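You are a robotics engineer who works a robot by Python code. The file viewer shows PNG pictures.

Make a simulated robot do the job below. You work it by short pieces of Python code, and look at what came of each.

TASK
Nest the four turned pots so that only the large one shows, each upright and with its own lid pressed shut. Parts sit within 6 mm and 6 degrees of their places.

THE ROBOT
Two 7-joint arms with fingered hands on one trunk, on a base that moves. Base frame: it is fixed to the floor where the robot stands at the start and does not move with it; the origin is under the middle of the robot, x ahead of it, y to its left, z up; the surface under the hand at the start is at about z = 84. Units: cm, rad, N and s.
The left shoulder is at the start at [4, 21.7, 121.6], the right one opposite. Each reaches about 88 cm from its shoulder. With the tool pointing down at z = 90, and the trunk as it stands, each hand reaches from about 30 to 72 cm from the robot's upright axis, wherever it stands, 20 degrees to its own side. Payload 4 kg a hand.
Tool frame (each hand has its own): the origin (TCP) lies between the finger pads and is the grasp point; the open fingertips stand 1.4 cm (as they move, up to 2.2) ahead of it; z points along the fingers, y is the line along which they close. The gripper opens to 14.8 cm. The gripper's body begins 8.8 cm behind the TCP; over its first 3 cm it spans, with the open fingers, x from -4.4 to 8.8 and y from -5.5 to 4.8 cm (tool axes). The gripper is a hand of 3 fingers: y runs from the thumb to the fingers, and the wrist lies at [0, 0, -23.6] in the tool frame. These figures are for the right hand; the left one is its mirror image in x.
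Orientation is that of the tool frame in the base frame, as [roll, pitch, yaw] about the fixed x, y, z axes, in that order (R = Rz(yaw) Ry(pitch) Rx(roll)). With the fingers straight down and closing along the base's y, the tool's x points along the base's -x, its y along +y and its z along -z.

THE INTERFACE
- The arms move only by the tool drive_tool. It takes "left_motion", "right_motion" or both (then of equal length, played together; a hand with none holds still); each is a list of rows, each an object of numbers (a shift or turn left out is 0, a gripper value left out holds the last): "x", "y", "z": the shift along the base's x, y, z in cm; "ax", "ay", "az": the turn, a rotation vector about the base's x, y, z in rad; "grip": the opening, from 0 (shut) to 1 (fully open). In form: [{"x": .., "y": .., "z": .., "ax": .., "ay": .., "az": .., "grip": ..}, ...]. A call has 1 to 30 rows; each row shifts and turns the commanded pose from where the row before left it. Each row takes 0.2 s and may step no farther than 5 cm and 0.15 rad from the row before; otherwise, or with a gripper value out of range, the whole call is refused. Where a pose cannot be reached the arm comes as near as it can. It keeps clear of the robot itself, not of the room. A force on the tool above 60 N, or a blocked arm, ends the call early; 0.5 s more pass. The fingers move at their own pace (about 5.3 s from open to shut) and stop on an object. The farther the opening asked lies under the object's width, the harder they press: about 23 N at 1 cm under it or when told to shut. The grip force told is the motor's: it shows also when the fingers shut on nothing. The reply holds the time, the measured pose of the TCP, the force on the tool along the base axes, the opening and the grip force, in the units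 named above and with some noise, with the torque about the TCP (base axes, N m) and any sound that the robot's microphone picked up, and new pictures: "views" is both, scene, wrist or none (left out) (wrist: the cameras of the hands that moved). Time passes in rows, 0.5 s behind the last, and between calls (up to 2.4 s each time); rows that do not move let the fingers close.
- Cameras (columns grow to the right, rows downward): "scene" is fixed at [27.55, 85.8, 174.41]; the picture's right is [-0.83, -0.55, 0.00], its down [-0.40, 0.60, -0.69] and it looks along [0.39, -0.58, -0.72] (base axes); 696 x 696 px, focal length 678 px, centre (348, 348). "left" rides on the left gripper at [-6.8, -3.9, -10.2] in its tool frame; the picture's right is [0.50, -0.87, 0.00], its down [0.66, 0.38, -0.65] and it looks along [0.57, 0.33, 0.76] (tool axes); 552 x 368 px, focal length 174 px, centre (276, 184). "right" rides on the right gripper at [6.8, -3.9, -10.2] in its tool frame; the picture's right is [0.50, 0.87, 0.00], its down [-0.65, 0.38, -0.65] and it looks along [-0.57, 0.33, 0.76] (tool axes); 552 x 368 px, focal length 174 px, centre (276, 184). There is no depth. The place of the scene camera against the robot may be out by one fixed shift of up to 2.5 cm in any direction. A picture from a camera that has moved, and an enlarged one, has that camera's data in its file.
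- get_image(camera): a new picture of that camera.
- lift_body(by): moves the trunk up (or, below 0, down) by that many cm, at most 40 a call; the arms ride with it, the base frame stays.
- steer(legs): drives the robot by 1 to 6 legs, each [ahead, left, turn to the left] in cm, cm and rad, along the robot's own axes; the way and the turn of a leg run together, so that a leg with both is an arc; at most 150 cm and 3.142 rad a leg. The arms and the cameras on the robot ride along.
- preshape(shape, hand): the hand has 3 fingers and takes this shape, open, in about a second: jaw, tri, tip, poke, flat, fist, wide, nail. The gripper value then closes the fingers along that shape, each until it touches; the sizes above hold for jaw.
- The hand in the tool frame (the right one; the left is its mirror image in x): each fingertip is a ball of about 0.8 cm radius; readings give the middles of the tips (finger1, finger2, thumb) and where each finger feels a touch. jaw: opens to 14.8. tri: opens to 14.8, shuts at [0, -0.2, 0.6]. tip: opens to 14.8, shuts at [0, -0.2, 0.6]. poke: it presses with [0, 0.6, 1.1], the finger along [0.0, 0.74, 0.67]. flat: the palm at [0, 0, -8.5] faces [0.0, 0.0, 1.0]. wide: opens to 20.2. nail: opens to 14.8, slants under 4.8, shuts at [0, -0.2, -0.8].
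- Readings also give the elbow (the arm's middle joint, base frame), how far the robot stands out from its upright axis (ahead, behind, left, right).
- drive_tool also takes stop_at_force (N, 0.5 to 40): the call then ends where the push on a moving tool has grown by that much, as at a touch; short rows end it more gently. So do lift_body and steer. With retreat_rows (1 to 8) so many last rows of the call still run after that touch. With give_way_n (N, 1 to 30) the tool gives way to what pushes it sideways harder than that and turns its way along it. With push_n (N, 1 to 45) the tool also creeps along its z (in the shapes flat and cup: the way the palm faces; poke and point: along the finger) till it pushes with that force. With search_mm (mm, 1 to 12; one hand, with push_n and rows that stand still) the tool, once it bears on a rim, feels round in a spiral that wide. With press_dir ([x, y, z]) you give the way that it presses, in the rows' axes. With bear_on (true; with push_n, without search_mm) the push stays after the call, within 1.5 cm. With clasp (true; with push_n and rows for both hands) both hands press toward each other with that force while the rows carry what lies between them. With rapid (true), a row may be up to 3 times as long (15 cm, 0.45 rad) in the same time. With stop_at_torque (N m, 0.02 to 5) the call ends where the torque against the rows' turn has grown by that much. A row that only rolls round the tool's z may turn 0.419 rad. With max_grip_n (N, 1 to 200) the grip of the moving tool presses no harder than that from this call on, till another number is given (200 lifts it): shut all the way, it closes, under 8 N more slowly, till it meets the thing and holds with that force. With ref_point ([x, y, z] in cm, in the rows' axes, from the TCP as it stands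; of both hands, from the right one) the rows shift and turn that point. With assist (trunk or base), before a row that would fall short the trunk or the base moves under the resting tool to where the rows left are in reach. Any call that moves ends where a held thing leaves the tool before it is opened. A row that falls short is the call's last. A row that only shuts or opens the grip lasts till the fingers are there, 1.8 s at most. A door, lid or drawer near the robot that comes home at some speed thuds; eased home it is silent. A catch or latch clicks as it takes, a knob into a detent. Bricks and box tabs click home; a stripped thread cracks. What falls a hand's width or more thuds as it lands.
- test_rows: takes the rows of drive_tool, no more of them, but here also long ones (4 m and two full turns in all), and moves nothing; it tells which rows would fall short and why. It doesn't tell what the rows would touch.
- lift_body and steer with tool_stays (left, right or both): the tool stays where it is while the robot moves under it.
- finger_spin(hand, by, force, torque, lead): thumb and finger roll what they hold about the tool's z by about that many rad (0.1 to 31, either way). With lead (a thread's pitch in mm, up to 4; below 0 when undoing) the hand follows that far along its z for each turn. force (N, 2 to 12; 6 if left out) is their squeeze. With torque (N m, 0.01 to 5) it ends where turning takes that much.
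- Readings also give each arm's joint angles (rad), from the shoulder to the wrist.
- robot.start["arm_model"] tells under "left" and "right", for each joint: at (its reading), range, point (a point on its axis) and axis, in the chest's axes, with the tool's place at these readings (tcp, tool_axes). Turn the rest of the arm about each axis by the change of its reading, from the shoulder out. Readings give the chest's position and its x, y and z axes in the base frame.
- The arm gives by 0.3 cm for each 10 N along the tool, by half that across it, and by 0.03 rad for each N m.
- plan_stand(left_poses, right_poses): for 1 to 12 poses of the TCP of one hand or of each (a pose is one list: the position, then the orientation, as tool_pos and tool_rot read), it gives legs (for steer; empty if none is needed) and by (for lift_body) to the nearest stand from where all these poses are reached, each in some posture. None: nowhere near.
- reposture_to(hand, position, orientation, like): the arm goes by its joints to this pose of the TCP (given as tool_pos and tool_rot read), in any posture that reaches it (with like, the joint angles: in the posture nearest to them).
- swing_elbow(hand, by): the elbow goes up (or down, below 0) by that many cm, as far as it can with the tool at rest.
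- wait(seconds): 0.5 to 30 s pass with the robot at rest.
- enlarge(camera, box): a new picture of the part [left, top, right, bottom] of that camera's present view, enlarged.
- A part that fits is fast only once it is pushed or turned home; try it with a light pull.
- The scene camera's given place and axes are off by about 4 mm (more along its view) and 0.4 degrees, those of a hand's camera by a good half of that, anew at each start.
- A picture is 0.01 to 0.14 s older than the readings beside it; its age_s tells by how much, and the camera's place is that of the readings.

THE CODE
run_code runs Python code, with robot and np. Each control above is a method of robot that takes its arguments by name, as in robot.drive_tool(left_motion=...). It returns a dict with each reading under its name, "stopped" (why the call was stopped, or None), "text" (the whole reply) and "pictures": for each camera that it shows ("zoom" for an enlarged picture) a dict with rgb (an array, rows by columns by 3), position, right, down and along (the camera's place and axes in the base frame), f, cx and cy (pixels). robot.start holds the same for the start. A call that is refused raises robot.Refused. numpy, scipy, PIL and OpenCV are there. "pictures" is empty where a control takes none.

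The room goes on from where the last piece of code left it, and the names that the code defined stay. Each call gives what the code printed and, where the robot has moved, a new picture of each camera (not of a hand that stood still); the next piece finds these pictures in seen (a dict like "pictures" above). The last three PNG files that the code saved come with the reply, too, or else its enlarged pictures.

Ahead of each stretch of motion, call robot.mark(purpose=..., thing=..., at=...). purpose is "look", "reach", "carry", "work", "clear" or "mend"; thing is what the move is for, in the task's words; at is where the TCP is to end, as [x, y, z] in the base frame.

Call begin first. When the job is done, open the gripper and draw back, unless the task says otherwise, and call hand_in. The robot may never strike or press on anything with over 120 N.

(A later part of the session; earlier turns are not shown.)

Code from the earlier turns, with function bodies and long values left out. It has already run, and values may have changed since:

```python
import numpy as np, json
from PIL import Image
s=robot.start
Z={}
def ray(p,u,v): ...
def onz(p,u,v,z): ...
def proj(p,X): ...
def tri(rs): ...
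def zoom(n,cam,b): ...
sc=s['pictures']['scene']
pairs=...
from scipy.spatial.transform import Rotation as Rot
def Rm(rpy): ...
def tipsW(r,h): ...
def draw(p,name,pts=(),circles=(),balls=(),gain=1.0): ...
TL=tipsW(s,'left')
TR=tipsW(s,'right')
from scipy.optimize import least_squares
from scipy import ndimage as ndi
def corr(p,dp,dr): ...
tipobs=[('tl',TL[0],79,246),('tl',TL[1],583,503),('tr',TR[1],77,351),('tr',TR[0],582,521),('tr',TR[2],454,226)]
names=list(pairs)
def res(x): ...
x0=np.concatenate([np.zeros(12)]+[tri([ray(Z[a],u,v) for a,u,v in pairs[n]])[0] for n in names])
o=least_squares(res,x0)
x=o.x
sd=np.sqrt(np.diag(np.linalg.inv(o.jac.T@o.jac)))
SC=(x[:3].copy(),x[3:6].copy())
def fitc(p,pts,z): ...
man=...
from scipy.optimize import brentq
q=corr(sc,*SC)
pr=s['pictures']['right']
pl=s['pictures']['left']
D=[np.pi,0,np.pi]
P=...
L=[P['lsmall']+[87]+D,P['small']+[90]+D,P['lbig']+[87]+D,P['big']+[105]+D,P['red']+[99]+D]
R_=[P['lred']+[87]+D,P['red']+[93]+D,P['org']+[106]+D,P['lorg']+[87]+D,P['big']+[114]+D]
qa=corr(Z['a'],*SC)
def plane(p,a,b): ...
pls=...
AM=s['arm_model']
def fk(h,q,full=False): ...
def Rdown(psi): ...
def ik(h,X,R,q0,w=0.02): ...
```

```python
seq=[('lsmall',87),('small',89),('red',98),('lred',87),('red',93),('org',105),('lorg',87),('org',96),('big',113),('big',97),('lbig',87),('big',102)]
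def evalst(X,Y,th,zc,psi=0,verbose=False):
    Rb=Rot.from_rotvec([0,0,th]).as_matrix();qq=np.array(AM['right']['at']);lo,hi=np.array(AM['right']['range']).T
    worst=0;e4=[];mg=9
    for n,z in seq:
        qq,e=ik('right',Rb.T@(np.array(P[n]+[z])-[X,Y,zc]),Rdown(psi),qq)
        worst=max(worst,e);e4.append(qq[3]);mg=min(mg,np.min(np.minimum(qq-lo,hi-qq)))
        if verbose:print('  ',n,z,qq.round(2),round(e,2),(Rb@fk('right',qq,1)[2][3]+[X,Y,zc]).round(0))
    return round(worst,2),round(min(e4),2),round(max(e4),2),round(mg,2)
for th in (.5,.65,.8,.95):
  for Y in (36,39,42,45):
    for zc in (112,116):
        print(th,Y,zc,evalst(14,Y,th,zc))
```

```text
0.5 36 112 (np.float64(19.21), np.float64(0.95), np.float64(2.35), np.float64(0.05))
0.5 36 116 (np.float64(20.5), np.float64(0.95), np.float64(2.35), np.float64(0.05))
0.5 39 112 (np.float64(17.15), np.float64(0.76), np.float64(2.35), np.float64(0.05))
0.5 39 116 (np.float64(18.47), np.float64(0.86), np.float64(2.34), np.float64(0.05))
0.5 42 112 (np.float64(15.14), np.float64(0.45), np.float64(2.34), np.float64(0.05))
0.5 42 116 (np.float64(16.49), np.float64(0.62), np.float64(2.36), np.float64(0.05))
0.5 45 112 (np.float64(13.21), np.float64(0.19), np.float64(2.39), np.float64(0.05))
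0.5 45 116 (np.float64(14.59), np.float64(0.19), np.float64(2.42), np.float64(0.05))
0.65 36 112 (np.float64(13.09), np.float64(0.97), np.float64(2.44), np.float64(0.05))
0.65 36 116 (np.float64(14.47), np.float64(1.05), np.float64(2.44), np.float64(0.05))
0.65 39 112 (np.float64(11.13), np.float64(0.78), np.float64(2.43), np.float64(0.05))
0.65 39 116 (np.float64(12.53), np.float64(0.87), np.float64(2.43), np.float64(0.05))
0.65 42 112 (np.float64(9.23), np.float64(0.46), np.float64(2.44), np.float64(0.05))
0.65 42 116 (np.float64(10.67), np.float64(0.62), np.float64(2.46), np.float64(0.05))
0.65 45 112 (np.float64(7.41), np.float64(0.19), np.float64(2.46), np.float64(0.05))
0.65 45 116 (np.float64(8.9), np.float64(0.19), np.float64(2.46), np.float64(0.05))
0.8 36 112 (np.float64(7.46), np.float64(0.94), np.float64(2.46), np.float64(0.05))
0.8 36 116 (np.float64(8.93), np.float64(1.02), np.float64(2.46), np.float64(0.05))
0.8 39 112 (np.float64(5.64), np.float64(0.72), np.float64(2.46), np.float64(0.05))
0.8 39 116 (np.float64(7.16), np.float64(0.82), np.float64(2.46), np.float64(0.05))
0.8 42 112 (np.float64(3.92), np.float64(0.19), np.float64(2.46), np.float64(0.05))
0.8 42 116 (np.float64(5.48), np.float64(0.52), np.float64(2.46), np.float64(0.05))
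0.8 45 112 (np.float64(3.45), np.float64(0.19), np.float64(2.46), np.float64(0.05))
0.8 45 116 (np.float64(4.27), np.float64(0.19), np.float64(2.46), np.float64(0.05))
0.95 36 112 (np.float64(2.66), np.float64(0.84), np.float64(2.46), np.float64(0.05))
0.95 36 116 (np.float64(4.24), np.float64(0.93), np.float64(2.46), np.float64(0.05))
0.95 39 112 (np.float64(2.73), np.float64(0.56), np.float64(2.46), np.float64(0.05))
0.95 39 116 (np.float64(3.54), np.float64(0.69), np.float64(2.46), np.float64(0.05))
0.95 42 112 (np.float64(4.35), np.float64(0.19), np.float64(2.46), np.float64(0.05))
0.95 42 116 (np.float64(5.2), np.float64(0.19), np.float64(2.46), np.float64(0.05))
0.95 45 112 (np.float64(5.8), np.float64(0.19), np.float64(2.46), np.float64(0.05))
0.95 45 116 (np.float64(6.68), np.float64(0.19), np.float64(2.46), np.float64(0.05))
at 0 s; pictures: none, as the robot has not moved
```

```python
def teststand(X,Y,th,zc,sq,psi=0):
    Rb=Rot.from_rotvec([0,0,th]).as_matrix();cur=np.array(s['right_tool_pos']);rows=[]
    for i,(n,z) in enumerate(sq):
        t=Rb.T@(np.array(P[n]+[z])-[X,Y,zc])+[0.3,0,121.5];d=t-cur;cur=t
        rows.append(dict(x=d[0],y=d[1],z=d[2],az=psi if i==0 else 0))
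    return robot.test_rows(right_motion=rows)['text']
seq=[('lsmall',87),('small',89),('red',98),('lred',87),('red',93),('org',105),('lorg',87),('org',96),('big',113),('big',97)]
for st in [(10,24,.75,121.5),(10,26,.8,121.5),(11,22,.85,121.5),(12,28,.65,121.5)]:
    print(st,evalst(*st,verbose=True));print(teststand(*st,seq))
seq=[('big',108),('lbig',87),('big',105),('big',100)]
for st in [(14,45,.8,108),(14,42,.9,110),(14,40,1.0,110),(14,88,.7,121.5),(14,85,.6,121.5),(14,80,.5,115)]:
    print(st,evalst(*st,verbose=True));print(teststand(*st,seq))
```

```text
red 98 [ 1.28  1.95 -1.4   1.92 -2.04  1.73  1.02] 0.0 [ 44. -22. 125.]
   lred 87 [ 1.17  1.36 -1.44  1.04 -1.97  1.55  0.78] 0.0 [ 59.  -8. 118.]
   red 93 [ 1.22  1.92 -1.53  1.91 -1.99  1.5   1.12] 0.0 [ 45. -22. 125.]
   org 105 [ 0.99  2.02 -1.16  1.4  -1.89  1.81  0.43] 0.0 [ 43. -22. 130.]
   lorg 87 [ 0.91  1.64 -1.34  2.   -2.11  1.38  1.57] 0.0 [ 53. -16. 122.]
   org 96 [ 1.02  1.97 -1.43  1.43 -1.73  1.48  0.57] 0.0 [ 44. -22. 128.]
   big 113 [ 1.82  0.49 -1.43  1.81 -2.06  2.2   2.16] 0.0 [ 61.  22. 130.]
   big 97 [ 1.5   0.52 -1.51  1.92 -2.27  1.98  2.32] 0.0 [ 62.  22. 119.]
(10, 24, 0.75, 121.5) (np.float64(0.0), np.float64(1.04), np.float64(2.25), np.float64(0.26))
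every row is in reach
right fingertips at the last pose, as now bent (base frame): [[37.4, -6.4, 96.5], [51.6, -6.5, 96.5], [44.5, -18.7, 96.4]]
   lsmall 87 [ 1.35  0.93 -1.58  1.56 -2.2   1.66  1.72] 0.0 [ 64.  11. 116.]
   small 89 [ 1.28  1.47 -1.62  2.3  -2.3   1.61  1.95] 0.0 [ 58.  -7. 120.]
   red 98 [ 1.26  2.06 -1.44  1.9  -1.98  1.66  0.91] 0.0 [ 43. -20. 126.]
   lred 87 [ 1.15  1.46 -1.49  1.04 -1.87  1.49  0.7 ] 0.0 [ 59.  -7. 119.]
   red 93 [ 1.2   2.03 -1.57  1.88 -1.93  1.43  1.01] 0.0 [ 44. -19. 126.]
   org 105 [ 0.98  2.09 -1.25  1.34 -1.79  1.74  0.3 ] 0.0 [ 43. -19. 131.]
   lorg 87 [ 1.01  1.76 -1.5   2.   -2.05  1.29  1.49] 0.0 [ 52. -14. 124.]
   org 96 [ 1.1   2.03 -1.53  1.36 -1.7   1.47  0.43] 0.0 [ 44. -19. 128.]
   big 113 [ 1.84  0.6  -1.44  1.93 -2.02  2.19  2.17] 0.0 [ 62.  22. 131.]
   big 97 [ 1.51  0.63 -1.53  2.04 -2.25  1.95  2.34] 0.0 [ 64.  22. 120.]
(10, 26, 0.8, 121.5) (np.float64(0.0), np.float64(1.04), np.float64(2.3), np.float64(0.21))
every row is in reach
right fingertips at the last pose, as now bent (base frame): [[35.4, -10.0, 96.5], [49.6, -10.1, 96.5], [42.5, -22.4, 96.4]]
   lsmall 87 [ 1.35  0.9  -1.58  1.55 -2.21  1.66  1.73] 0.0 [ 66.  11. 116.]
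   small 89 [ 1.28  1.42 -1.61  2.33 -2.32  1.63  2.02] 0.0 [ 62.  -7. 119.]
   red 98 [ 1.26  2.1  -1.45  2.01 -1.99  1.65  0.99] 0.0 [ 45. -23. 127.]
   lred 87 [ 1.15  1.52 -1.52  1.2  -1.87  1.45  0.81] 0.0 [ 60. -10. 120.]
   red 93 [ 1.19  2.06 -1.58  2.   -1.95  1.41  1.1 ] 0.0 [ 46. -22. 127.]
   org 105 [ 1.02  2.18 -1.29  1.51 -1.77  1.7   0.4 ] 0.0 [ 43. -22. 132.]
   lorg 87 [ 1.04  1.75 -1.53  2.08 -2.1   1.3   1.58] 0.0 [ 55. -16. 123.]
   org 96 [ 1.13  2.12 -1.56  1.53 -1.73  1.44  0.52] 0.0 [ 45. -23. 129.]
   big 113 [ 1.86  0.56 -1.49  1.85 -2.    2.14  2.16] 0.0 [ 63.  23. 131.]
   big 97 [ 1.54  0.59 -1.56  1.97 -2.22  1.91  2.33] 0.0 [ 64.  23. 121.]
(11, 22, 0.85, 121.5) (np.float64(0.0), np.float64(1.2), np.float64(2.33), np.float64(0.18))
every row is in reach
right fingertips at the last pose, as now bent (base frame): [[37.0, -8.7, 96.5], [51.2, -8.8, 96.5], [44.0, -21.1, 96.4]]
   lsmall 87 [ 1.35  0.76 -1.58  1.54 -2.24  1.69  1.84] 0.0 [ 64.  11. 115.]
   small 89 [ 1.29  1.31 -1.6   2.29 -2.33  1.68  2.07] 0.0 [ 58.  -8. 118.]
   red 98 [ 1.29  1.9  -1.39  1.9  -2.06  1.76  1.04] 0.0 [ 43. -21. 124.]
   lred 87 [ 1.18  1.3  -1.43  1.05 -2.01  1.58  0.83] 0.0 [ 58.  -8. 117.]
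   red 93 [ 1.22  1.87 -1.51  1.89 -2.01  1.53  1.14] 0.0 [ 44. -20. 124.]
   org 105 [ 0.98  1.93 -1.08  1.35 -1.97  1.88  0.43] 0.0 [ 43. -20. 129.]
   lorg 87 [ 0.86  1.61 -1.26  2.   -2.13  1.41  1.6 ] 0.0 [ 52. -15. 121.]
   org 96 [ 0.96  1.9  -1.34  1.38 -1.75  1.5   0.59] 0.0 [ 44. -20. 127.]
   big 113 [ 1.78  0.44 -1.35  1.91 -2.09  2.25  2.28] 0.0 [ 62.  23. 130.]
   big 97 [ 1.46  0.47 -1.47  2.02 -2.32  2.05  2.43] 0.0 [ 63.  22. 118.]
(12, 28, 0.65, 121.5) (np.float64(0.0), np.float64(1.05), np.float64(2.29), np.float64(0.22))
every row is in reach
right fingertips at the last pose, as now bent (base frame): [[34.2, -3.9, 96.5], [48.4, -4.0, 96.5], [41.3, -16.3, 96.4]]
   big 108 [ 2.03  0.94 -1.12  2.31 -1.76  2.5   2.17] 0.0 [ 67.  28. 120.]
   lbig 87 [ 1.64  0.77 -1.63  0.94 -2.16  1.94  1.11] 0.0 [ 69.  37. 110.]
   big 105 [ 2.04  0.98 -1.23  2.39 -1.69  2.33  2.26] 0.0 [ 67.  26. 119.]
   big 100 [ 2.23  1.03 -1.65  2.46 -1.61  1.98  2.35] 0.83 [ 65.  24. 121.]
(14, 45, 0.8, 108) (np.float64(0.83), np.float64(0.94), np.float64(2.46), np.float64(0.05))
every row is in reach
right fingertips at the last pose, as now bent (base frame): [[19.0, -20.4, 113.0], [33.2, -20.4, 113.0], [26.0, -32.7, 112.9]]
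   big 108 [ 1.98  0.98 -1.11  2.36 -1.76  2.46  2.2 ] 0.0 [ 68.  29. 120.]
   lbig 87 [ 1.6   0.86 -1.62  0.99 -2.15  1.9   1.09] 0.0 [ 70.  36. 111.]
   big 105 [ 2.    1.02 -1.23  2.44 -1.71  2.29  2.28] 0.0 [ 68.  28. 120.]
   big 100 [ 2.25  1.05 -1.75  2.46 -1.63  1.93  2.33] 1.83 [ 67.  25. 123.]
(14, 42, 0.9, 110) (np.float64(1.83), np.float64(0.99), np.float64(2.46), np.float64(0.05))
right hand would fall short: row 4 (row 4: joint 4 at its end (1 is at the shoulder); short by 1.1 cm and 0.0 rad; the last pose is in reach with the trunk moved by -5.0 cm; with assist the robot looks for a place from which the rows are in reach)
right fingertips at the last pose, as now bent (base frame): [[18.7, -21.0, 111.0], [32.9, -21.0, 111.0], [25.8, -33.3, 110.9]]
   big 108 [ 2.    1.03 -1.11  2.38 -1.75  2.48  2.16] 0.0 [ 70.  31. 120.]
   lbig 87 [ 1.6   0.98 -1.62  1.06 -2.16  1.9   1.04] 0.0 [ 71.  35. 111.]
   big 105 [ 2.02  1.08 -1.24  2.46 -1.7   2.31  2.24] 0.0 [ 70.  29. 120.]
   big 100 [ 2.21  1.12 -1.69  2.46 -1.66  2.02  2.25] 2.32 [ 69.  27. 121.]
(14, 40, 1.0, 110) (np.float64(2.32), np.float64(1.06), np.float64(2.46), np.float64(0.05))
right hand would fall short: row 4 (row 4: joint 4 at its end (1 is at the shoulder); short by 2.1 cm and 0.0 rad; the last pose is in reach with the trunk moved by -5.0 cm; with assist the robot looks for a place from which the rows are in reach)
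right fingertips at the last pose, as now bent (base frame): [[17.8, -22.4, 111.0], [32.0, -22.4, 111.0], [24.9, -34.7, 110.9]]
   big 108 [ 1.56  2.52 -1.19  2.24 -2.22  2.38  0.43] 0.0 [ 25.  37. 123.]
   lbig 87 [ 1.05  1.39 -1.31  1.03 -1.98  1.56  0.74] 0.0 [ 60.  52. 118.]
   big 105 [ 1.67  2.52 -1.29  2.26 -2.34  2.42  0.4 ] 0.0 [ 25.  37. 119.]
   big 100 [ 1.95  2.52 -1.45  2.28 -2.81  2.78  0.09] 0.41 [ 26.  39. 111.]
(14, 88, 0.7, 121.5) (np.float64(0.41), np.float64(1.03), np.float64(2.28), np.float64(0.05))
right hand would fall short: row 1, 2 (row 1: joint 4 at its end (1 is at the shoulder); short by 42.5 cm and 0.0 rad; another posture of the arm reaches the last pose; with assist the robot looks for a place from which the rows are in reach)
right fingertips at the last pose, as now bent (base frame): [[-6.4, -50.6, 99.5], [7.8, -50.6, 99.5], [0.6, -62.9, 99.4]]
   big 108 [ 1.48  2.33 -1.15  2.33 -2.07  2.23  0.82] 0.0 [ 26.  33. 125.]
   lbig 87 [ 1.13  1.2  -1.26  1.   -2.16  1.68  0.85] 0.0 [ 60.  50. 116.]
   big 105 [ 1.34  2.38 -1.25  2.36 -1.95  1.9   0.96] 0.0 [ 25.  33. 128.]
   big 100 [ 1.4   2.37 -1.46  2.39 -2.05  1.79  1.04] 0.0 [ 25.  33. 126.]
(14, 85, 0.6, 121.5) (np.float64(0.0), np.float64(1.0), np.float64(2.39), np.float64(0.13))
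right hand would fall short: row 1, 2 (row 1: joint 4 at its end (1 is at the shoulder); short by 34.5 cm and 0.0 rad; another posture of the arm reaches the last pose; with assist the robot looks for a place from which the rows are in reach)
right fingertips at the last pose, as now bent (base frame): [[0.7, -47.8, 99.5], [14.9, -47.8, 99.5], [7.8, -60.1, 99.4]]
   big 108 [ 1.36  1.97 -0.74  2.33 -2.08  2.56  1.04] 0.0 [ 34.  27. 120.]
   lbig 87 [ 1.24  0.98 -1.09  1.01 -2.51  2.03  0.87] 0.0 [ 61.  48. 109.]
   big 105 [ 1.51  1.97 -0.95  2.39 -2.11  2.51  1.08] 0.0 [ 34.  26. 117.]
   big 100 [ 1.61  2.02 -1.21  2.46 -2.12  2.32  1.19] 0.0 [ 32.  26. 116.]
(14, 80, 0.5, 115) (np.float64(0.0), np.float64(1.01), np.float64(2.46), np.float64(0.06))
every row is in reach
right fingertips at the last pose, as now bent (base frame): [[8.3, -42.4, 106.0], [22.5, -42.4, 106.0], [15.3, -54.7, 105.9]]
at 0 s; pictures: scene
```

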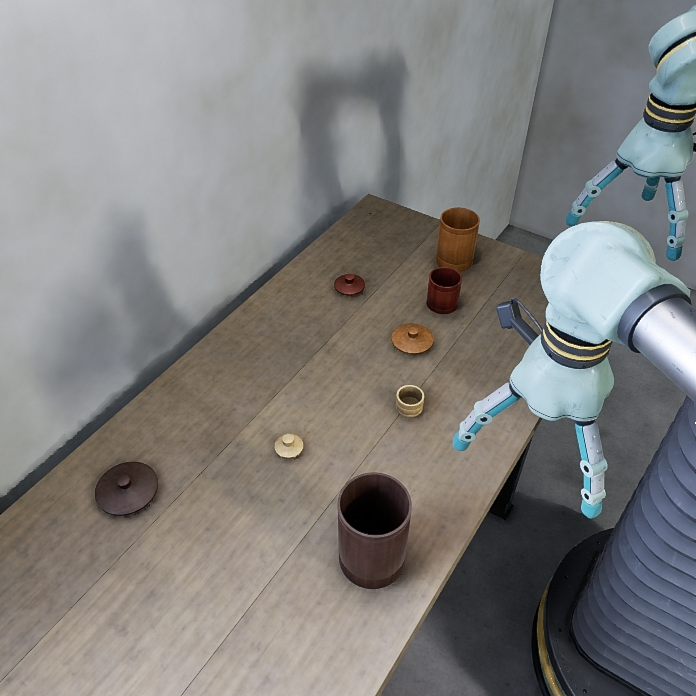

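```python
# sharp scene views of every part while nothing hides them
def zoom_at(n,cam,X,half=None,pic=None):
    if pic is None: pic=corr(sc,*SC) if cam=='scene' else robot.get_image(camera=cam)['pictures'][cam]
    u,v=proj(pic,np.array(X,float))[0]
    if cam=='scene':
        h=half or 58;b=[u-h,v-h,u+h,v+h]
    else:
        h=half or 48;b=[u-h,v-h*2/3,u+h,v+h*2/3]
    b=np.round(b);W,H=(696,696) if cam=='scene' else (552,368)
    b[[0,2]]+=max(0,-b[0])-max(0,b[2]-W);b[[1,3]]+=max(0,-b[1])-max(0,b[3]-H)
    r=robot.enlarge(camera=cam,box=[int(x) for x in b]);Z[n]=r['pictures']['zoom'];Z[n]['cam']=cam;Image.fromarray(Z[n]['rgb']).save(n+'.png');return Z[n]
for n,z in dict(small=86,red=88,org=90,lorg=85).items(): zoom_at('s_'+n,'scene',P[n]+[z])
th=.68;V=np.array([[np.sin(th),-(1-np.cos(th))],[1-np.cos(th),np.sin(th)]])/th
al=np.linalg.solve(V,[10.5,26]);print(al)
robot.mark(purpose='reach',thing='lid of the smallest pot',at=[70.7,37.9,87])
r=robot.steer(legs=[[float(al[0]),float(al[1]),th]]);print(r['text'])
import os
for n in ('small','red','org','lorg'): os.remove('s_'+n+'.png')
```

```text
[18.93224715 21.42032628]
t: 2.8
left_tool_pos: [10.83, 78.42, 115.02]
left_tool_rot: [-3.138, -0.003, -2.446]
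left_wrist_force: [-0.2, 0.5, -0.8]
left_wrist_torque: [0.01, 0.01, 0.0]
left_grip_width: 14.79
left_gripper_force: 0.0
left_shape: jaw
left_fingertips: [[-7.16, 4.13, 0.55], [7.06, 4.18, 0.6], [-0.03, -8.23, 0.54]]
left_joint angles: [-0.122, 2.07, 0.342, 2.075, -1.607, 1.806, -1.532]
left_elbow: [-16.94, 72.82, 139.5]
right_tool_pos: [41.35, 48.69, 117.21]
right_tool_rot: [-3.14, -0.004, -2.446]
right_wrist_force: [-0.1, 0.1, 0.4]
right_wrist_torque: [-0.02, -0.01, -0.02]
right_grip_width: 14.79
right_gripper_force: 0.0
right_shape: jaw
right_fingertips: [[7.08, 4.15, 0.63], [-7.07, 4.13, 0.64], [-0.02, -8.23, 0.53]]
right_joint angles: [1.873, 0.3, -1.288, 1.887, -2.005, 2.292, 2.416]
right_elbow: [58.55, 27.54, 132.71]
trunk travel left (down, up): [-38.7, 11.9]
robot x, y, heading: [10.57, 26.02, 0.692]
stands out: [46.5, 27.6, 61.7, 35.6]
chest position: [10.48, 26.62, 121.44]
chest axes: [[0.7676, 0.641, -0.0042], [-0.641, 0.7676, -0.0028], [0.0014, 0.0049, 1.0]]
at 3 s; pictures: scene, right, left, 038_zoom.png, 039_zoom.png, 040_zoom.png
```

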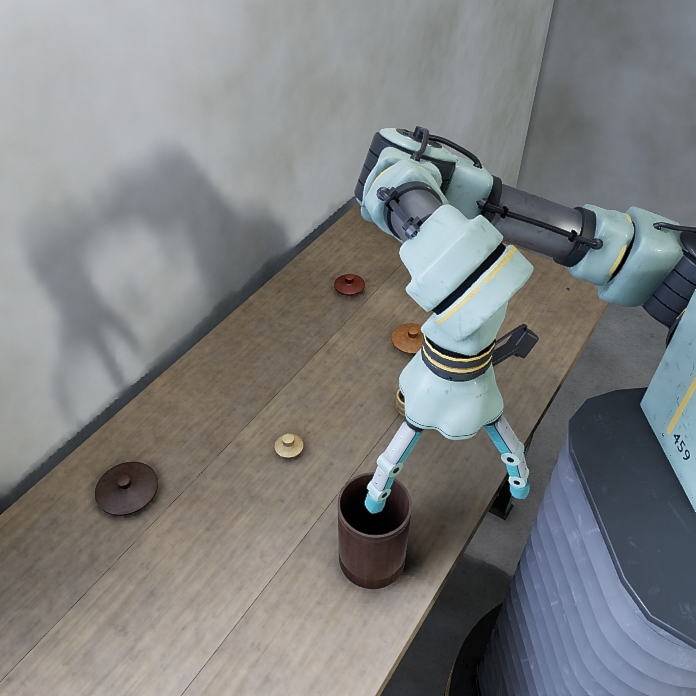

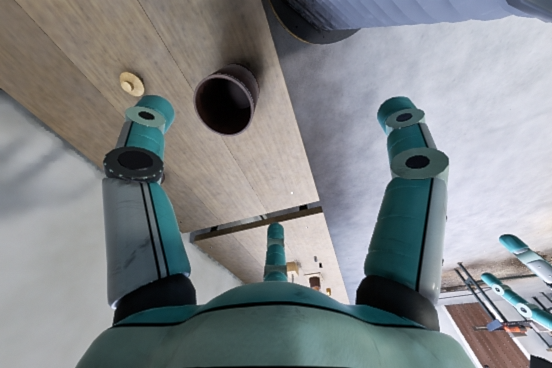

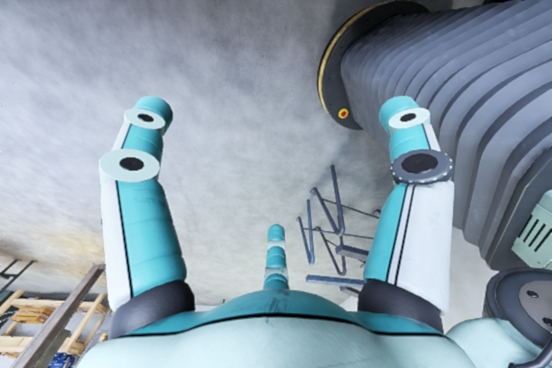

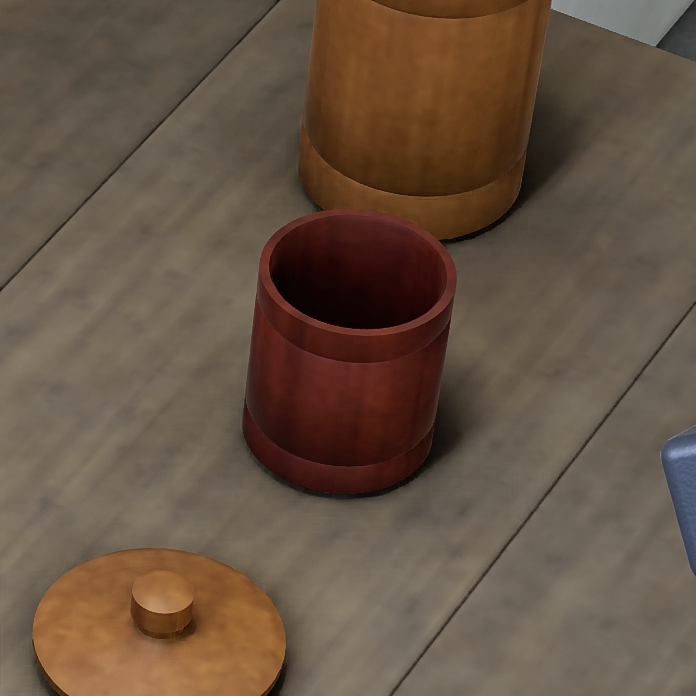

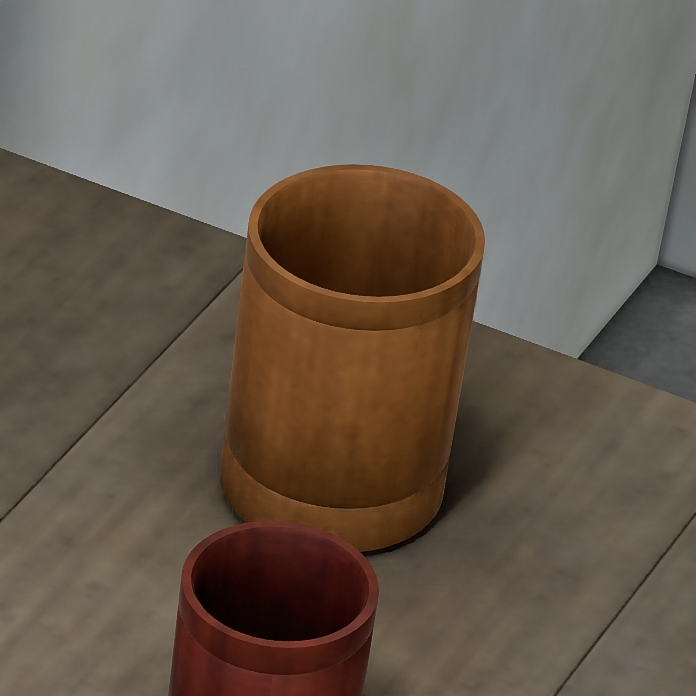

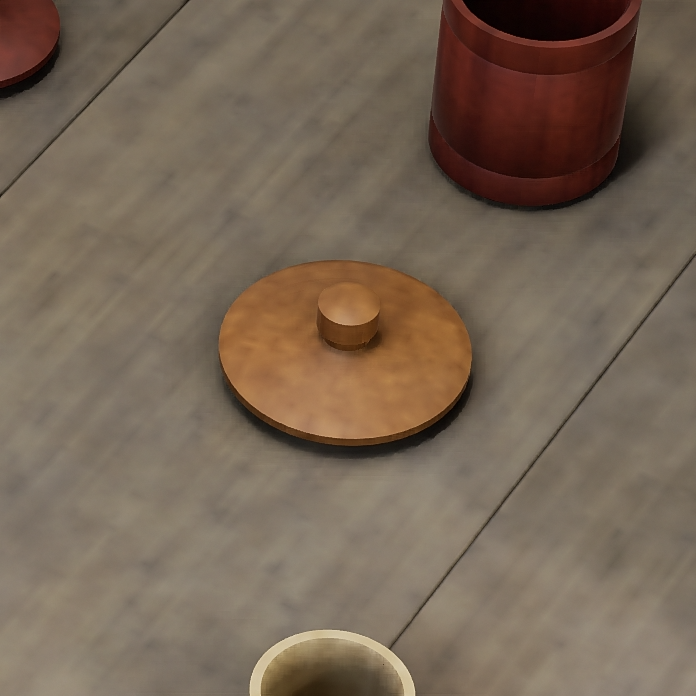

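```python
last=r
def brief(r):
    for l in r['text'].split('\n'):
        if not l.startswith(('left_','trunk','stands','chest axes','right_shape','right_elbow')): print(l)
def hz(n,X,half=48):
    z=zoom_at(n,'right',X,half);z['tp']=np.array(last['right_tool_pos']);z['tR']=Rm(last['right_tool_rot']);return z
hz('h1_big',P['big']+[96],60);hz('h1_lsmall',P['lsmall']+[86])
g=robot.get_image(camera='right');print(g.keys(),g['text'],g['pictures']['right']['position'],Z['h1_big']['position'])
def drive(rows,**k):
    global last
    last=robot.drive_tool(right_motion=rows,**k);return last
def path_rows(wps,step=3.5,R=None,grip=None,n=None,round_=0.0,ease=True):
    p0=np.array(last['right_tool_pos']);W=np.array([p0]+[np.array(w,float) for w in wps])
    # round the corners
    pts=[W[0]]
    for i in range(1,len(W)-1):
        a,b,c=W[i-1],W[i],W[i+1];ra=min(round_,.5*np.linalg.norm(b-a));rc=min(round_,.5*np.linalg.norm(c-b))
        A=b+(a-b)/np.linalg.norm(a-b)*ra;C=b+(c-b)/np.linalg.norm(c-b)*rc
        for t in np.linspace(0,1,12): pts.append((1-t)**2*A+2*t*(1-t)*b+t*t*C)
    pts.append(W[-1]);pts=np.array(pts)
    sl=np.r_[0,np.cumsum(np.linalg.norm(np.diff(pts,axis=0),axis=1)+1e-9)]
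    rv=np.zeros(3) if R is None else Rot.from_matrix(R@Rm(last['right_tool_rot']).T).as_rotvec()
    if n is None: n=int(min(30,max(2,np.ceil(sl[-1]/step*(1.4 if ease else 1)),np.ceil(np.linalg.norm(rv)/.1))))
    t=np.linspace(0,1,n+1);u=(t-.7*np.sin(2*np.pi*t)/(2*np.pi)*.57) if ease else t
    if ease: u=.25*t+.75*(3*t*t-2*t**3)
    Q=np.stack([np.interp(u*sl[-1],sl,pts[:,k]) for k in range(3)],-1)
    rows=[]
    for d,du in zip(np.diff(Q,axis=0),np.diff(u)):
        row=dict(x=float(d[0]),y=float(d[1]),z=float(d[2]),ax=float(rv[0]*du),ay=float(rv[1]*du),az=float(rv[2]*du))
        if grip is not None: row['grip']=float(grip)
        rows.append(row)
    return rows
PSI=0.6
robot.mark(purpose='reach',thing='lid of the smallest pot',at=[70.7,37.9,87.2])
rows=path_rows([[68,38.7,108],[70.7,37.9,91]],R=Rdown(PSI),grip=3.6/14.8,round_=12,step=4)
print(len(rows),robot.test_rows(right_motion=rows)['text'])
brief(drive(rows))
hz('h2_lsmall',P['lsmall']+[87.5],66);zoom_at('s2','scene',P['lsmall']+[91]);
```

```text
dict_keys(['stopped', 'text', 'taken', 'pictures']) taken [ 38.84  41.24 127.41] [ 38.84  41.24 127.41]
16 every row is in reach
right fingertips at the last pose, as now bent (base frame): [[62.5, 36.9, 90.5], [74.3, 44.9, 90.5], [75.3, 30.7, 90.5]]
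t: 7.3
right_tool_pos: [70.59, 37.54, 91.12]
right_tool_rot: [-3.139, 0.004, -2.544]
right_wrist_force: [0.3, 0.7, 0.2]
right_wrist_torque: [0.0, 0.02, 0.01]
right_grip_width: 3.67
right_gripper_force: 0.1
right_fingertips: [[2.18, 1.32, 0.59], [-2.27, 1.22, 0.6], [-0.02, -2.59, 0.57]]
right_joint angles: [1.428, 0.822, -1.56, 1.566, -2.224, 1.775, 1.864]
right joints allow a turn about the tool's z of: [1.571, -4.887]
robot x, y, heading: [10.57, 26.01, 0.692]
chest position: [10.67, 26.32, 121.46]
at 7 s; pictures: scene, right, h1_lsmall.png, h2_lsmall.png, s2.png
```

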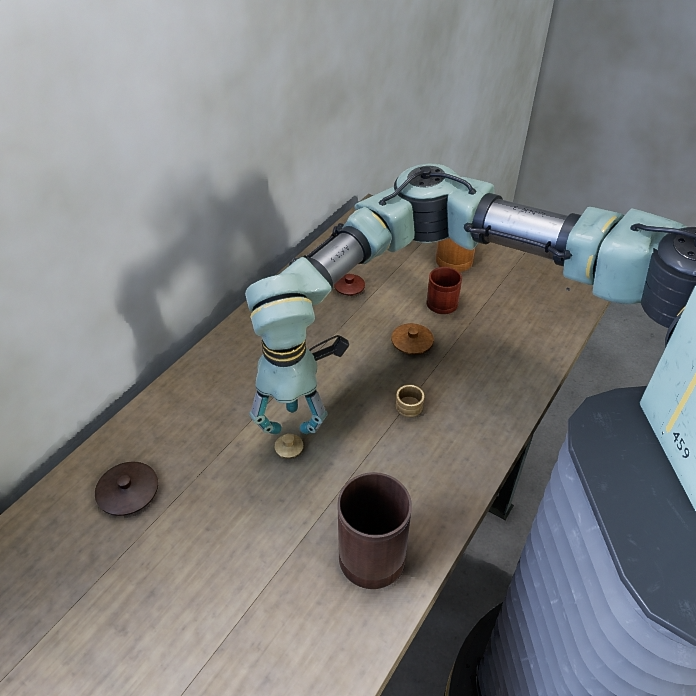

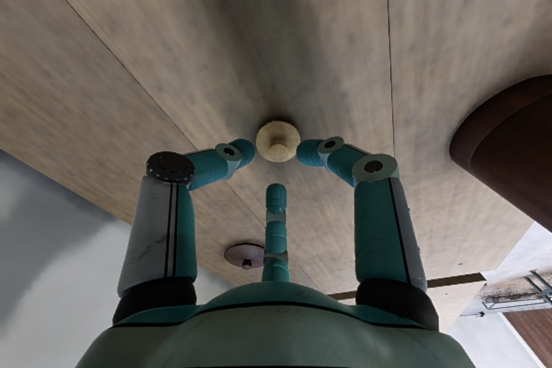

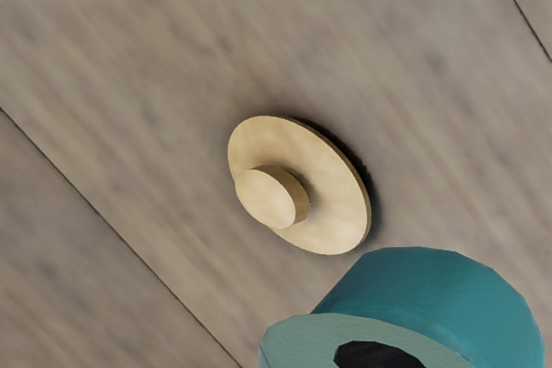

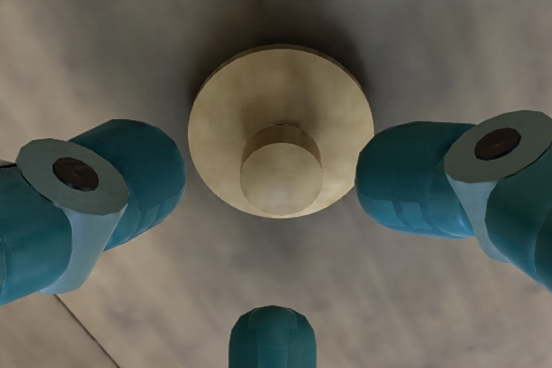

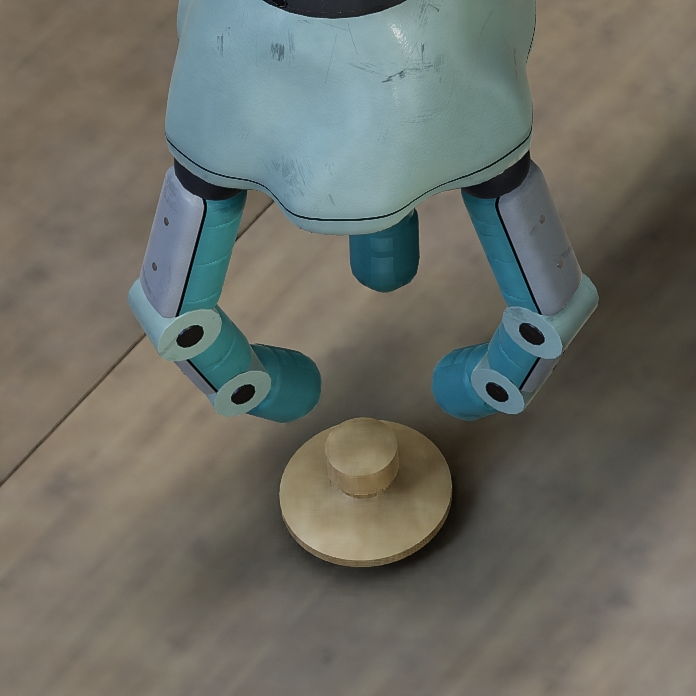

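```python
for k in ('big','mid','lids','lbig','lsmall','lred','tl','tr'): Z[k]['cam']='scene'
for k in ('r1','r2','r3','r4','r5'): Z[k].update(cam='right',tp=np.array(s['right_tool_pos']),tR=Rm(s['right_tool_rot']))
PAR={};PRI={}
def addp(n,v,sd=None,mean=None):
    PAR[n]=np.atleast_1d(np.array(v,float))
    if sd is not None: PRI[n]=(np.atleast_1d(np.array(v if mean is None else mean,float)).copy(),np.array(sd,float))
addp('sc',np.r_[SC[0],SC[1]],[1.3]*3+[.006]*3,np.zeros(6));addp('hc',np.zeros(6),[.22]*3+[.004]*3)
addp('zt',84.1,.5)
for n,H,R in (('small',2.95,2.3),('red',6.75,3.1),('org',10.45,3.9),('big',14.25,4.68)):
    addp(n,P[n],1.);addp(n+'H',H,.3);addp(n+'R',R,.1);addp('l'+n,P['l'+n],1.);addp('l'+n+'R',R,.1)
addp('wall',.3,.05);addp('lidz',[.5,.8,1.8,2.65],.3);addp('rk',.93,.05)
def camof(k,Pm=None):
    Pm=Pm or PAR;p=Z[k]
    if p['cam']=='scene': return corr(p,Pm['sc'][:3],Pm['sc'][3:])
    key='v'+str(np.round(p['tp'],2))
    if key not in PAR: addp(key,np.zeros(6),[.03]*3+[.0015]*3)
    e=Pm.get(key,PAR[key]);h=Pm['hc']
    return corr(p,p['tR']@h[:3]+e[:3]+np.cross(e[3:],p['position']-p['tp']),p['tR']@h[3:]+e[3:])
def circs(o,Pm=None):
    Pm=Pm or PAR;zt=Pm['zt'][0];b=o.split('@')[0];v=Pm[o];x,y=v[:2]
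    if len(v)>2: zt=v[2]
    if b[0]=='l':
        z=Pm['lidz']+zt;R=Pm[b+'R'][0];rk=Pm['rk'][0]
        return [(x,y,z[1],R,0),(x,y,z[0],R,1),(x,y,z[3],rk,0),(x,y,z[2],rk,1)]
    R=Pm[b+'R'][0];H=Pm[b+'H'][0]
    return [(x,y,zt+H,R,0),(x,y,zt+H,R-Pm['wall'][0],0)]
def cpts(c,t): return np.stack([c[0]+c[3]*np.cos(t),c[1]+c[3]*np.sin(t),c[2]+0*t],-1)
OBS={}
def extract(k,o,search=25,win=2.5,use=None):
    p=camof(k);im=Z[k]['rgb'].astype(float);im=np.sqrt(im/255)*255
    gx=np.stack([ndi.gaussian_filter(im[...,c],.9,order=(0,1)) for c in range(3)],-1);gy=np.stack([ndi.gaussian_filter(im[...,c],.9,order=(1,0)) for c in range(3)],-1)
    sm=ndi.gaussian_filter(im,(1,1,0));teal=ndi.binary_dilation(ndi.binary_opening((sm[...,1]>sm[...,0]+2)&(sm[...,1]>50),iterations=1),iterations=5);gx[teal]=0;gy[teal]=0
    H,W=teal.shape;items=[]
    for ci,c in enumerate(circs(o)):
        if use is not None and ci not in use: continue
        a0=np.arctan2(p['position'][1]-c[1],p['position'][0]-c[0]);N=90 if c[3]>1.5 else 44
        t=a0+(np.linspace(-1.0,1.0,N//3) if c[4] else np.linspace(0,2*np.pi,N,endpoint=False))
        U=proj(p,cpts(c,t));T=proj(p,cpts(c,t+1e-3))-U;T/=np.linalg.norm(T,axis=1)[:,None];Nn=np.c_[T[:,1],-T[:,0]]
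        items.append((ci,t,U,Nn))
    def G(U,Nn):
        return np.sqrt(sum((ndi.map_coordinates(gx[...,c],[U[:,1]-.5,U[:,0]-.5],order=1)*Nn[:,0]+ndi.map_coordinates(gy[...,c],[U[:,1]-.5,U[:,0]-.5],order=1)*Nn[:,1])**2 for c in range(3)))
    UA=np.vstack([i[2] for i in items]);NA=np.vstack([i[3] for i in items]);best=(0,0,0)
    if search:
        best=max((np.sqrt(G(UA+[du,dv],NA)).sum(),du,dv) for du in np.arange(-search,search+1,2) for dv in np.arange(-search,search+1,2))
        m=UA.mean(0)
        best=max((np.sqrt(G(m+(UA-m)*sc_+[du,dv],NA)).sum(),du,dv,sc_) for du in best[1]+np.arange(-3,3.1,1) for dv in best[2]+np.arange(-3,3.1,1) for sc_ in np.linspace(.96,1.04,9))
    else: m=UA.mean(0);best=(0,0,0,1)
    out=[]
    for ci,t,U,Nn in items:
        U=m+(U-m)*best[3]+best[1:3];ss=np.arange(-win,win+.01,.125)
        g=np.array([G(U+Nn*a,Nn) for a in ss]);j=g.argmax(0);ok=(j>0)&(j<len(ss)-1)&(g.max(0)>3)&(g.min(0)>0)
        out.append((ci,t[ok],(U+Nn*ss[j][:,None])[ok],Nn[ok]))
    OBS[(k,o)]=out;return np.round(best[1:],2),[len(i[1]) for i in out]
def obsres(k,o,Pm):
    p=camof(k,Pm);cs=circs(o,Pm);r=[]
    for ci,t,U,Nn in OBS[(k,o)]:
        c=cs[ci]
        d=p['along']+np.outer((U[:,0]-p['cx'])/p['f'],p['right'])+np.outer((U[:,1]-p['cy'])/p['f'],p['down'])
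        X=p['position']+d*((c[2]-p['position'][2])/d[:,2])[:,None];tt=np.arctan2(X[:,1]-c[1],X[:,0]-c[0])
        r.append(((proj(p,cpts(c,tt))-U)*Nn).sum(1) if len(t) else np.zeros(0))
    return np.concatenate(r)
EXTRA=[]
def bundle(free=None,keys=None,show=True):
    keys=keys or list(OBS)
    for k,o in keys: camof(k)
    free=free or list(PAR);idx=np.cumsum([0]+[len(PAR[n]) for n in free])
    def un(x):
        Pm=dict(PAR);Pm.update({n:x[a:b] for n,a,b in zip(free,idx,idx[1:])});return Pm
    def f(x):
        Pm=un(x);r=[]
        for k,o in keys:
            e=obsres(k,o,Pm);r.append(np.sign(e)*np.sqrt(np.log1p((e/.7)**2))*.7/1.5 if rob else e/1.5)
        for n in free:
            if n in PRI: r.append((Pm[n]-PRI[n][0])/PRI[n][1])
        for a,X,u,v in tipobs: r.append((proj(camof(a,Pm),X)[0]-[u,v])/6)
        for g in EXTRA: r.append(np.atleast_1d(g(Pm)))
        return np.concatenate(r)
    x=np.concatenate([PAR[n] for n in free])
    for rob in (0,1): o=least_squares(f,x,x_scale='jac',max_nfev=8);x=o.x
    PAR.update(un(x));sd=np.sqrt(np.diag(np.linalg.pinv(o.jac.T@o.jac)))
    if show:
        for n,a,b in zip(free,idx,idx[1:]):
            if n[0]!='v' or show==2: print(n,PAR[n].round(4 if len(PAR[n])==6 else 2),'+-',sd[a:b].round(3))
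        print({k+':'+o:round(float(np.median(np.abs(obsres(k,o,PAR)))),2) for k,o in keys})
def overlay(k,objs,name=None,gain=1.4):
    draw(camof(k),name or 'o_'+k,circles=[c[:4] for o in objs for c in circs(o)],gain=gain)
np.set_printoptions(suppress=True,linewidth=160)
VIEWS=[('big','big'),('s_org','org'),('s_red','red'),('s_small','small'),('s_lorg','lorg'),('lred','lred'),('lsmall','lsmall'),('lbig','lbig'),('r3','red'),('r3','lorg'),('r1','lred'),('r4','small'),('r4','lsmall'),('r2','lbig'),('h1_big','big'),('h1_lsmall','lsmall'),('h2_lsmall','lsmall')]
for k,o in VIEWS: print(k,o,extract(k,o))
PRI['v'+str(np.round(Z['h1_big']['tp'],2))]=(np.zeros(6),np.array([.1]*3+[.003]*3))
import time;t0=time.time();bundle(show=False)
for k,o in VIEWS: extract(k,o,search=0)
bundle(show=2);print(time.time()-t0)
overlay('h2_lsmall',['lsmall']);overlay('h1_big',['big']);overlay('s2',['lsmall'])
```

```text
big big (array([ 1., -2.,  1.]), [88, 88])
s_org org (array([ 0.  , -2.  ,  0.99]), [37, 89])
s_red red (array([ 1., -6.,  1.]), [89, 86])
s_small small (array([ 0., -2.,  1.]), [90, 90])
s_lorg lorg (array([ 0., -2.,  1.]), [90, 30, 42, 11])
lred lred (array([ 1., -3.,  1.]), [88, 29, 42, 14])
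lsmall lsmall (array([1., 2., 1.]), [87, 30, 40, 13])
lbig lbig (array([3., 3., 1.]), [89, 29, 42, 9])
r3 red (array([1.  , 2.  , 0.99]), [87, 90])
r3 lorg (array([1.  , 0.  , 0.99]), [90, 16, 38, 11])
r1 lred (array([ 0., -1.,  1.]), [83, 0, 42, 12])
r4 small (array([2.  , 2.  , 0.99]), [90, 90])
r4 lsmall (array([ 1., -2.,  1.]), [75, 28, 44, 8])
r2 lbig (array([-1.  , -2.  ,  1.02]), [90, 16, 41, 14])
h1_big big (array([ 0.  , 11.  ,  0.99]), [87, 84])
h1_lsmall lsmall (array([2., 8., 1.]), [85, 28, 41, 12])
h2_lsmall lsmall (array([ 4.  , 13.  ,  0.98]), [76, 24, 41, 13])
sc [-0.4271  0.6239 -0.3659  0.0006 -0.0002  0.0001] +- [0.14  0.102 0.136 0.001 0.001 0.001]
hc [ 0.1033 -0.0636 -0.1737 -0.0015 -0.0014 -0.0017] +- [0.078 0.12  0.12  0.001 0.001 0.002]
zt [84.22] +- [0.167]
small [58.93 20.08] +- [0.081 0.115]
smallH [3.02] +- [0.111]
smallR [2.3] +- [0.005]
lsmall [70.73 38.21] +- [0.096 0.113]
lsmallR [2.3] +- [0.005]
red [66.6  -5.96] +- [0.1   0.142]
redH [6.82] +- [0.111]
redR [3.09] +- [0.006]
lred [84.58 -0.19] +- [0.12  0.153]
lredR [3.1] +- [0.008]
org [ 71.01 -19.55] +- [0.193 0.407]
orgH [10.43] +- [0.274]
orgR [3.91] +- [0.016]
lorg [66.41  6.08] +- [0.094 0.131]
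lorgR [3.9] +- [0.007]
big [49.57 46.77] +- [0.082 0.104]
bigH [14.4] +- [0.128]
bigR [4.7] +- [0.01]
lbig [86.63 58.15] +- [0.127 0.126]
lbigR [4.69] +- [0.009]
wall [0.32] +- [0.004]
lidz [0.42 0.72 1.76 2.62] +- [0.111 0.111 0.111 0.11 ]
rk [0.95] +- [0.004]
v[ 38.18  -2.87 117.26] [ 0.0087  0.0075  0.0101  0.0005 -0.0004 -0.0001] +- [0.029 0.029 0.028 0.001 0.001 0.001]
v[ 41.35  48.69 117.21] [-0.0896  0.0256 -0.0749 -0.0004  0.0005  0.0014] +- [0.061 0.074 0.067 0.002 0.002 0.002]
v[70.59 37.54 91.12] [ 0.0039 -0.0162 -0.0001 -0.0003 -0.0001 -0.    ] +- [0.029 0.028 0.028 0.001 0.001 0.001]
{'big:big': 0.29, 's_org:org': 0.21, 's_red:red': 0.23, 's_small:small': 0.15, 's_lorg:lorg': 0.21, 'lred:lred': 0.25, 'lsmall:lsmall': 0.15, 'lbig:lbig': 0.17, 'r3:red': 0.25, 'r3:lorg': 0.23, 'r1:lred': 0.23, 'r4:small': 0.23, 'r4:lsmall': 0.2, 'r2:lbig': 0.46, 'h1_big:big': 0.15, 'h1_lsmall:lsmall': 0.22, 'h2_lsmall:lsmall': 0.22}
5.956870079040527
at 7 s; pictures: o_h2_lsmall.png, o_h1_big.png, o_s2.png
```

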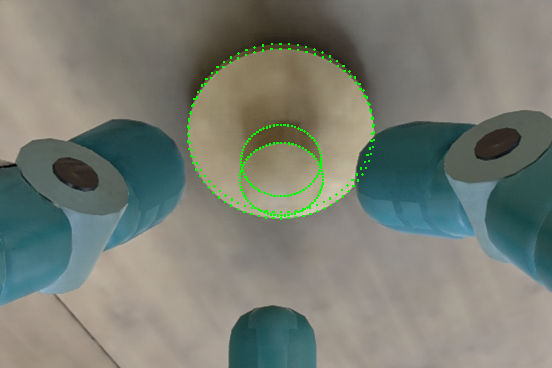

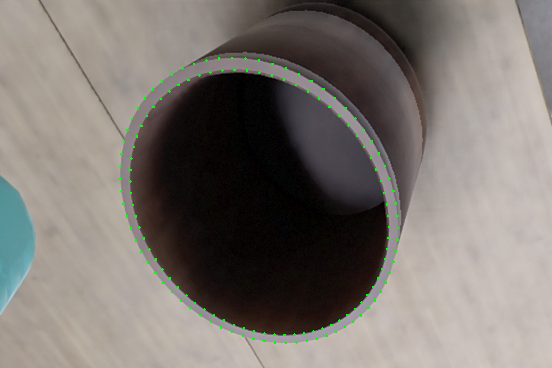

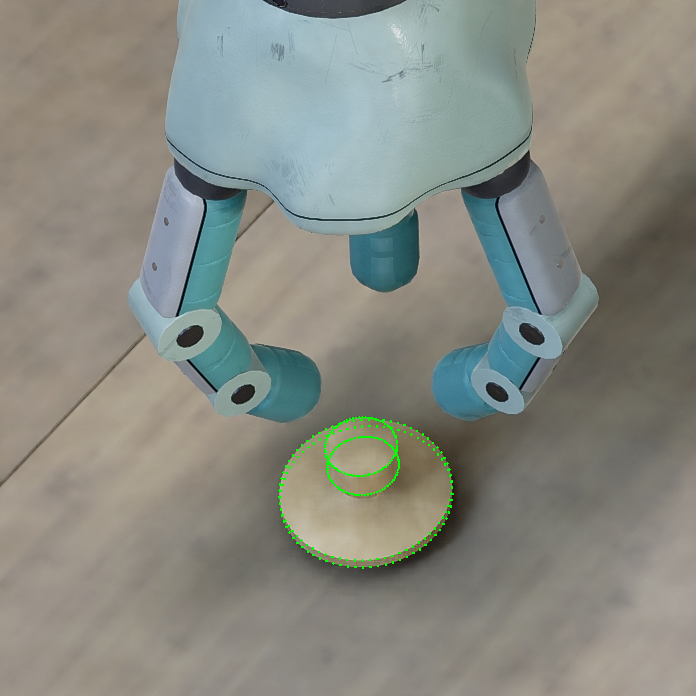

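```python
Z['h2']=dict(seen['right']);Z['h2'].update(cam='right',tp=Z['h2_lsmall']['tp'],tR=Z['h2_lsmall']['tR'])
AZ=dict(f1=np.pi/6,f2=5*np.pi/6,th=-np.pi/2)
def hub(f,side,v,tp,tR):
    a=AZ[f];e=np.array([np.cos(a),np.sin(a),0]);t=np.array([-np.sin(a),np.cos(a),0])
    return tp+tR@(e*v[0]+np.array([0,0,v[1]])+side*t*v[2])
HO=[('s2','f1',1,'pip',532,333,1.5),('s2','f1',1,'dip',497,392,1.5),('s2','f2',-1,'pip',190,336,1.5),('s2','f2',-1,'dip',242,393,1.5),('h2_lsmall','th',1,'dip',75,174,4),('h2_lsmall','f1',-1,'dip',497,144,4),('h2','th',1,'pip',171,166,1.5),('h2','f1',-1,'pip',374,167,1.5)]
addp('pip',[5,-3,1.1],2.);addp('dip',[4,-1,1],2.)
tp2,tR2=Z['h2']['tp'],Z['h2']['tR']
def hubres(Pm): return np.concatenate([(proj(camof(k,Pm),hub(f,sd,Pm[j],tp2,tR2))[0]-[u,v])/sg for k,f,sd,j,u,v,sg in HO])
EXTRA.append(hubres)
PRI['orgH']=(np.array([10.6]),np.array(.3));EXTRA.append(lambda Pm:(Pm['orgH']-(Pm['redH']+Pm['bigH'])/2)/.03)
bundle(show=1);print(hubres(PAR).round(1))
T=tipsW(last,'right')
draw(camof('s2'),'a',balls=[(X,.8) for X in T]);draw(camof('h2_lsmall'),'b',balls=[(X,.8) for X in T],gain=1.5)
zt=PAR['zt'][0]
draw(camof('s_small'),'c',circles=[(*PAR['small'],zt,2.3),(*PAR['small'],zt+.4,2.0)])
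```

```text
sc [-0.433   0.7893 -0.2471  0.0005 -0.0001  0.0012] +- [0.123 0.08  0.119 0.001 0.001 0.001]
hc [-0.024   0.0372 -0.26   -0.0015 -0.0012 -0.0022] +- [0.041 0.042 0.099 0.001 0.001 0.002]
zt [84.29] +- [0.142]
small [59.01 20.23] +- [0.029 0.028]
smallH [3.01] +- [0.105]
smallR [2.3] +- [0.004]
lsmall [70.8  38.38] +- [0.024 0.023]
lsmallR [2.31] +- [0.004]
red [66.71 -5.82] +- [0.051 0.045]
redH [6.82] +- [0.106]
redR [3.1] +- [0.005]
lred [84.7  -0.02] +- [0.058 0.047]
lredR [3.1] +- [0.007]
org [ 71.04 -19.16] +- [0.065 0.092]
orgH [10.62] +- [0.11]
orgR [3.9] +- [0.009]
lorg [66.51  6.23] +- [0.041 0.037]
lorgR [3.9] +- [0.006]
big [49.61 46.94] +- [0.04  0.043]
bigH [14.42] +- [0.121]
bigR [4.7] +- [0.008]
lbig [86.69 58.36] +- [0.04  0.038]
lbigR [4.69] +- [0.007]
wall [0.32] +- [0.004]
lidz [0.41 0.71 1.76 2.61] +- [0.105 0.105 0.106 0.105]
rk [0.95] +- [0.003]
pip [ 5.42 -4.44  1.05] +- [0.028 0.123 0.062]
dip [ 3.96 -0.49  0.44] +- [0.039 0.164 0.089]
{'big:big': 0.29, 's_org:org': 0.21, 's_red:red': 0.22, 's_small:small': 0.17, 's_lorg:lorg': 0.22, 'lred:lred': 0.23, 'lsmall:lsmall': 0.19, 'lbig:lbig': 0.17, 'r3:red': 0.25, 'r3:lorg': 0.23, 'r1:lred': 0.21, 'r4:small': 0.21, 'r4:lsmall': 0.19, 'r2:lbig': 0.44, 'h1_big:big': 0.16, 'h1_lsmall:lsmall': 0.21, 'h2_lsmall:lsmall': 0.21}
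[-1.1  1.   0.9 -0.3 -1.5 -0.   1.3 -0.2 -3.4 -4.2 -2.7  3.3  3.2  1.1  2.6  0.5]
at 7 s; pictures: a.png, b.png, c.png
```

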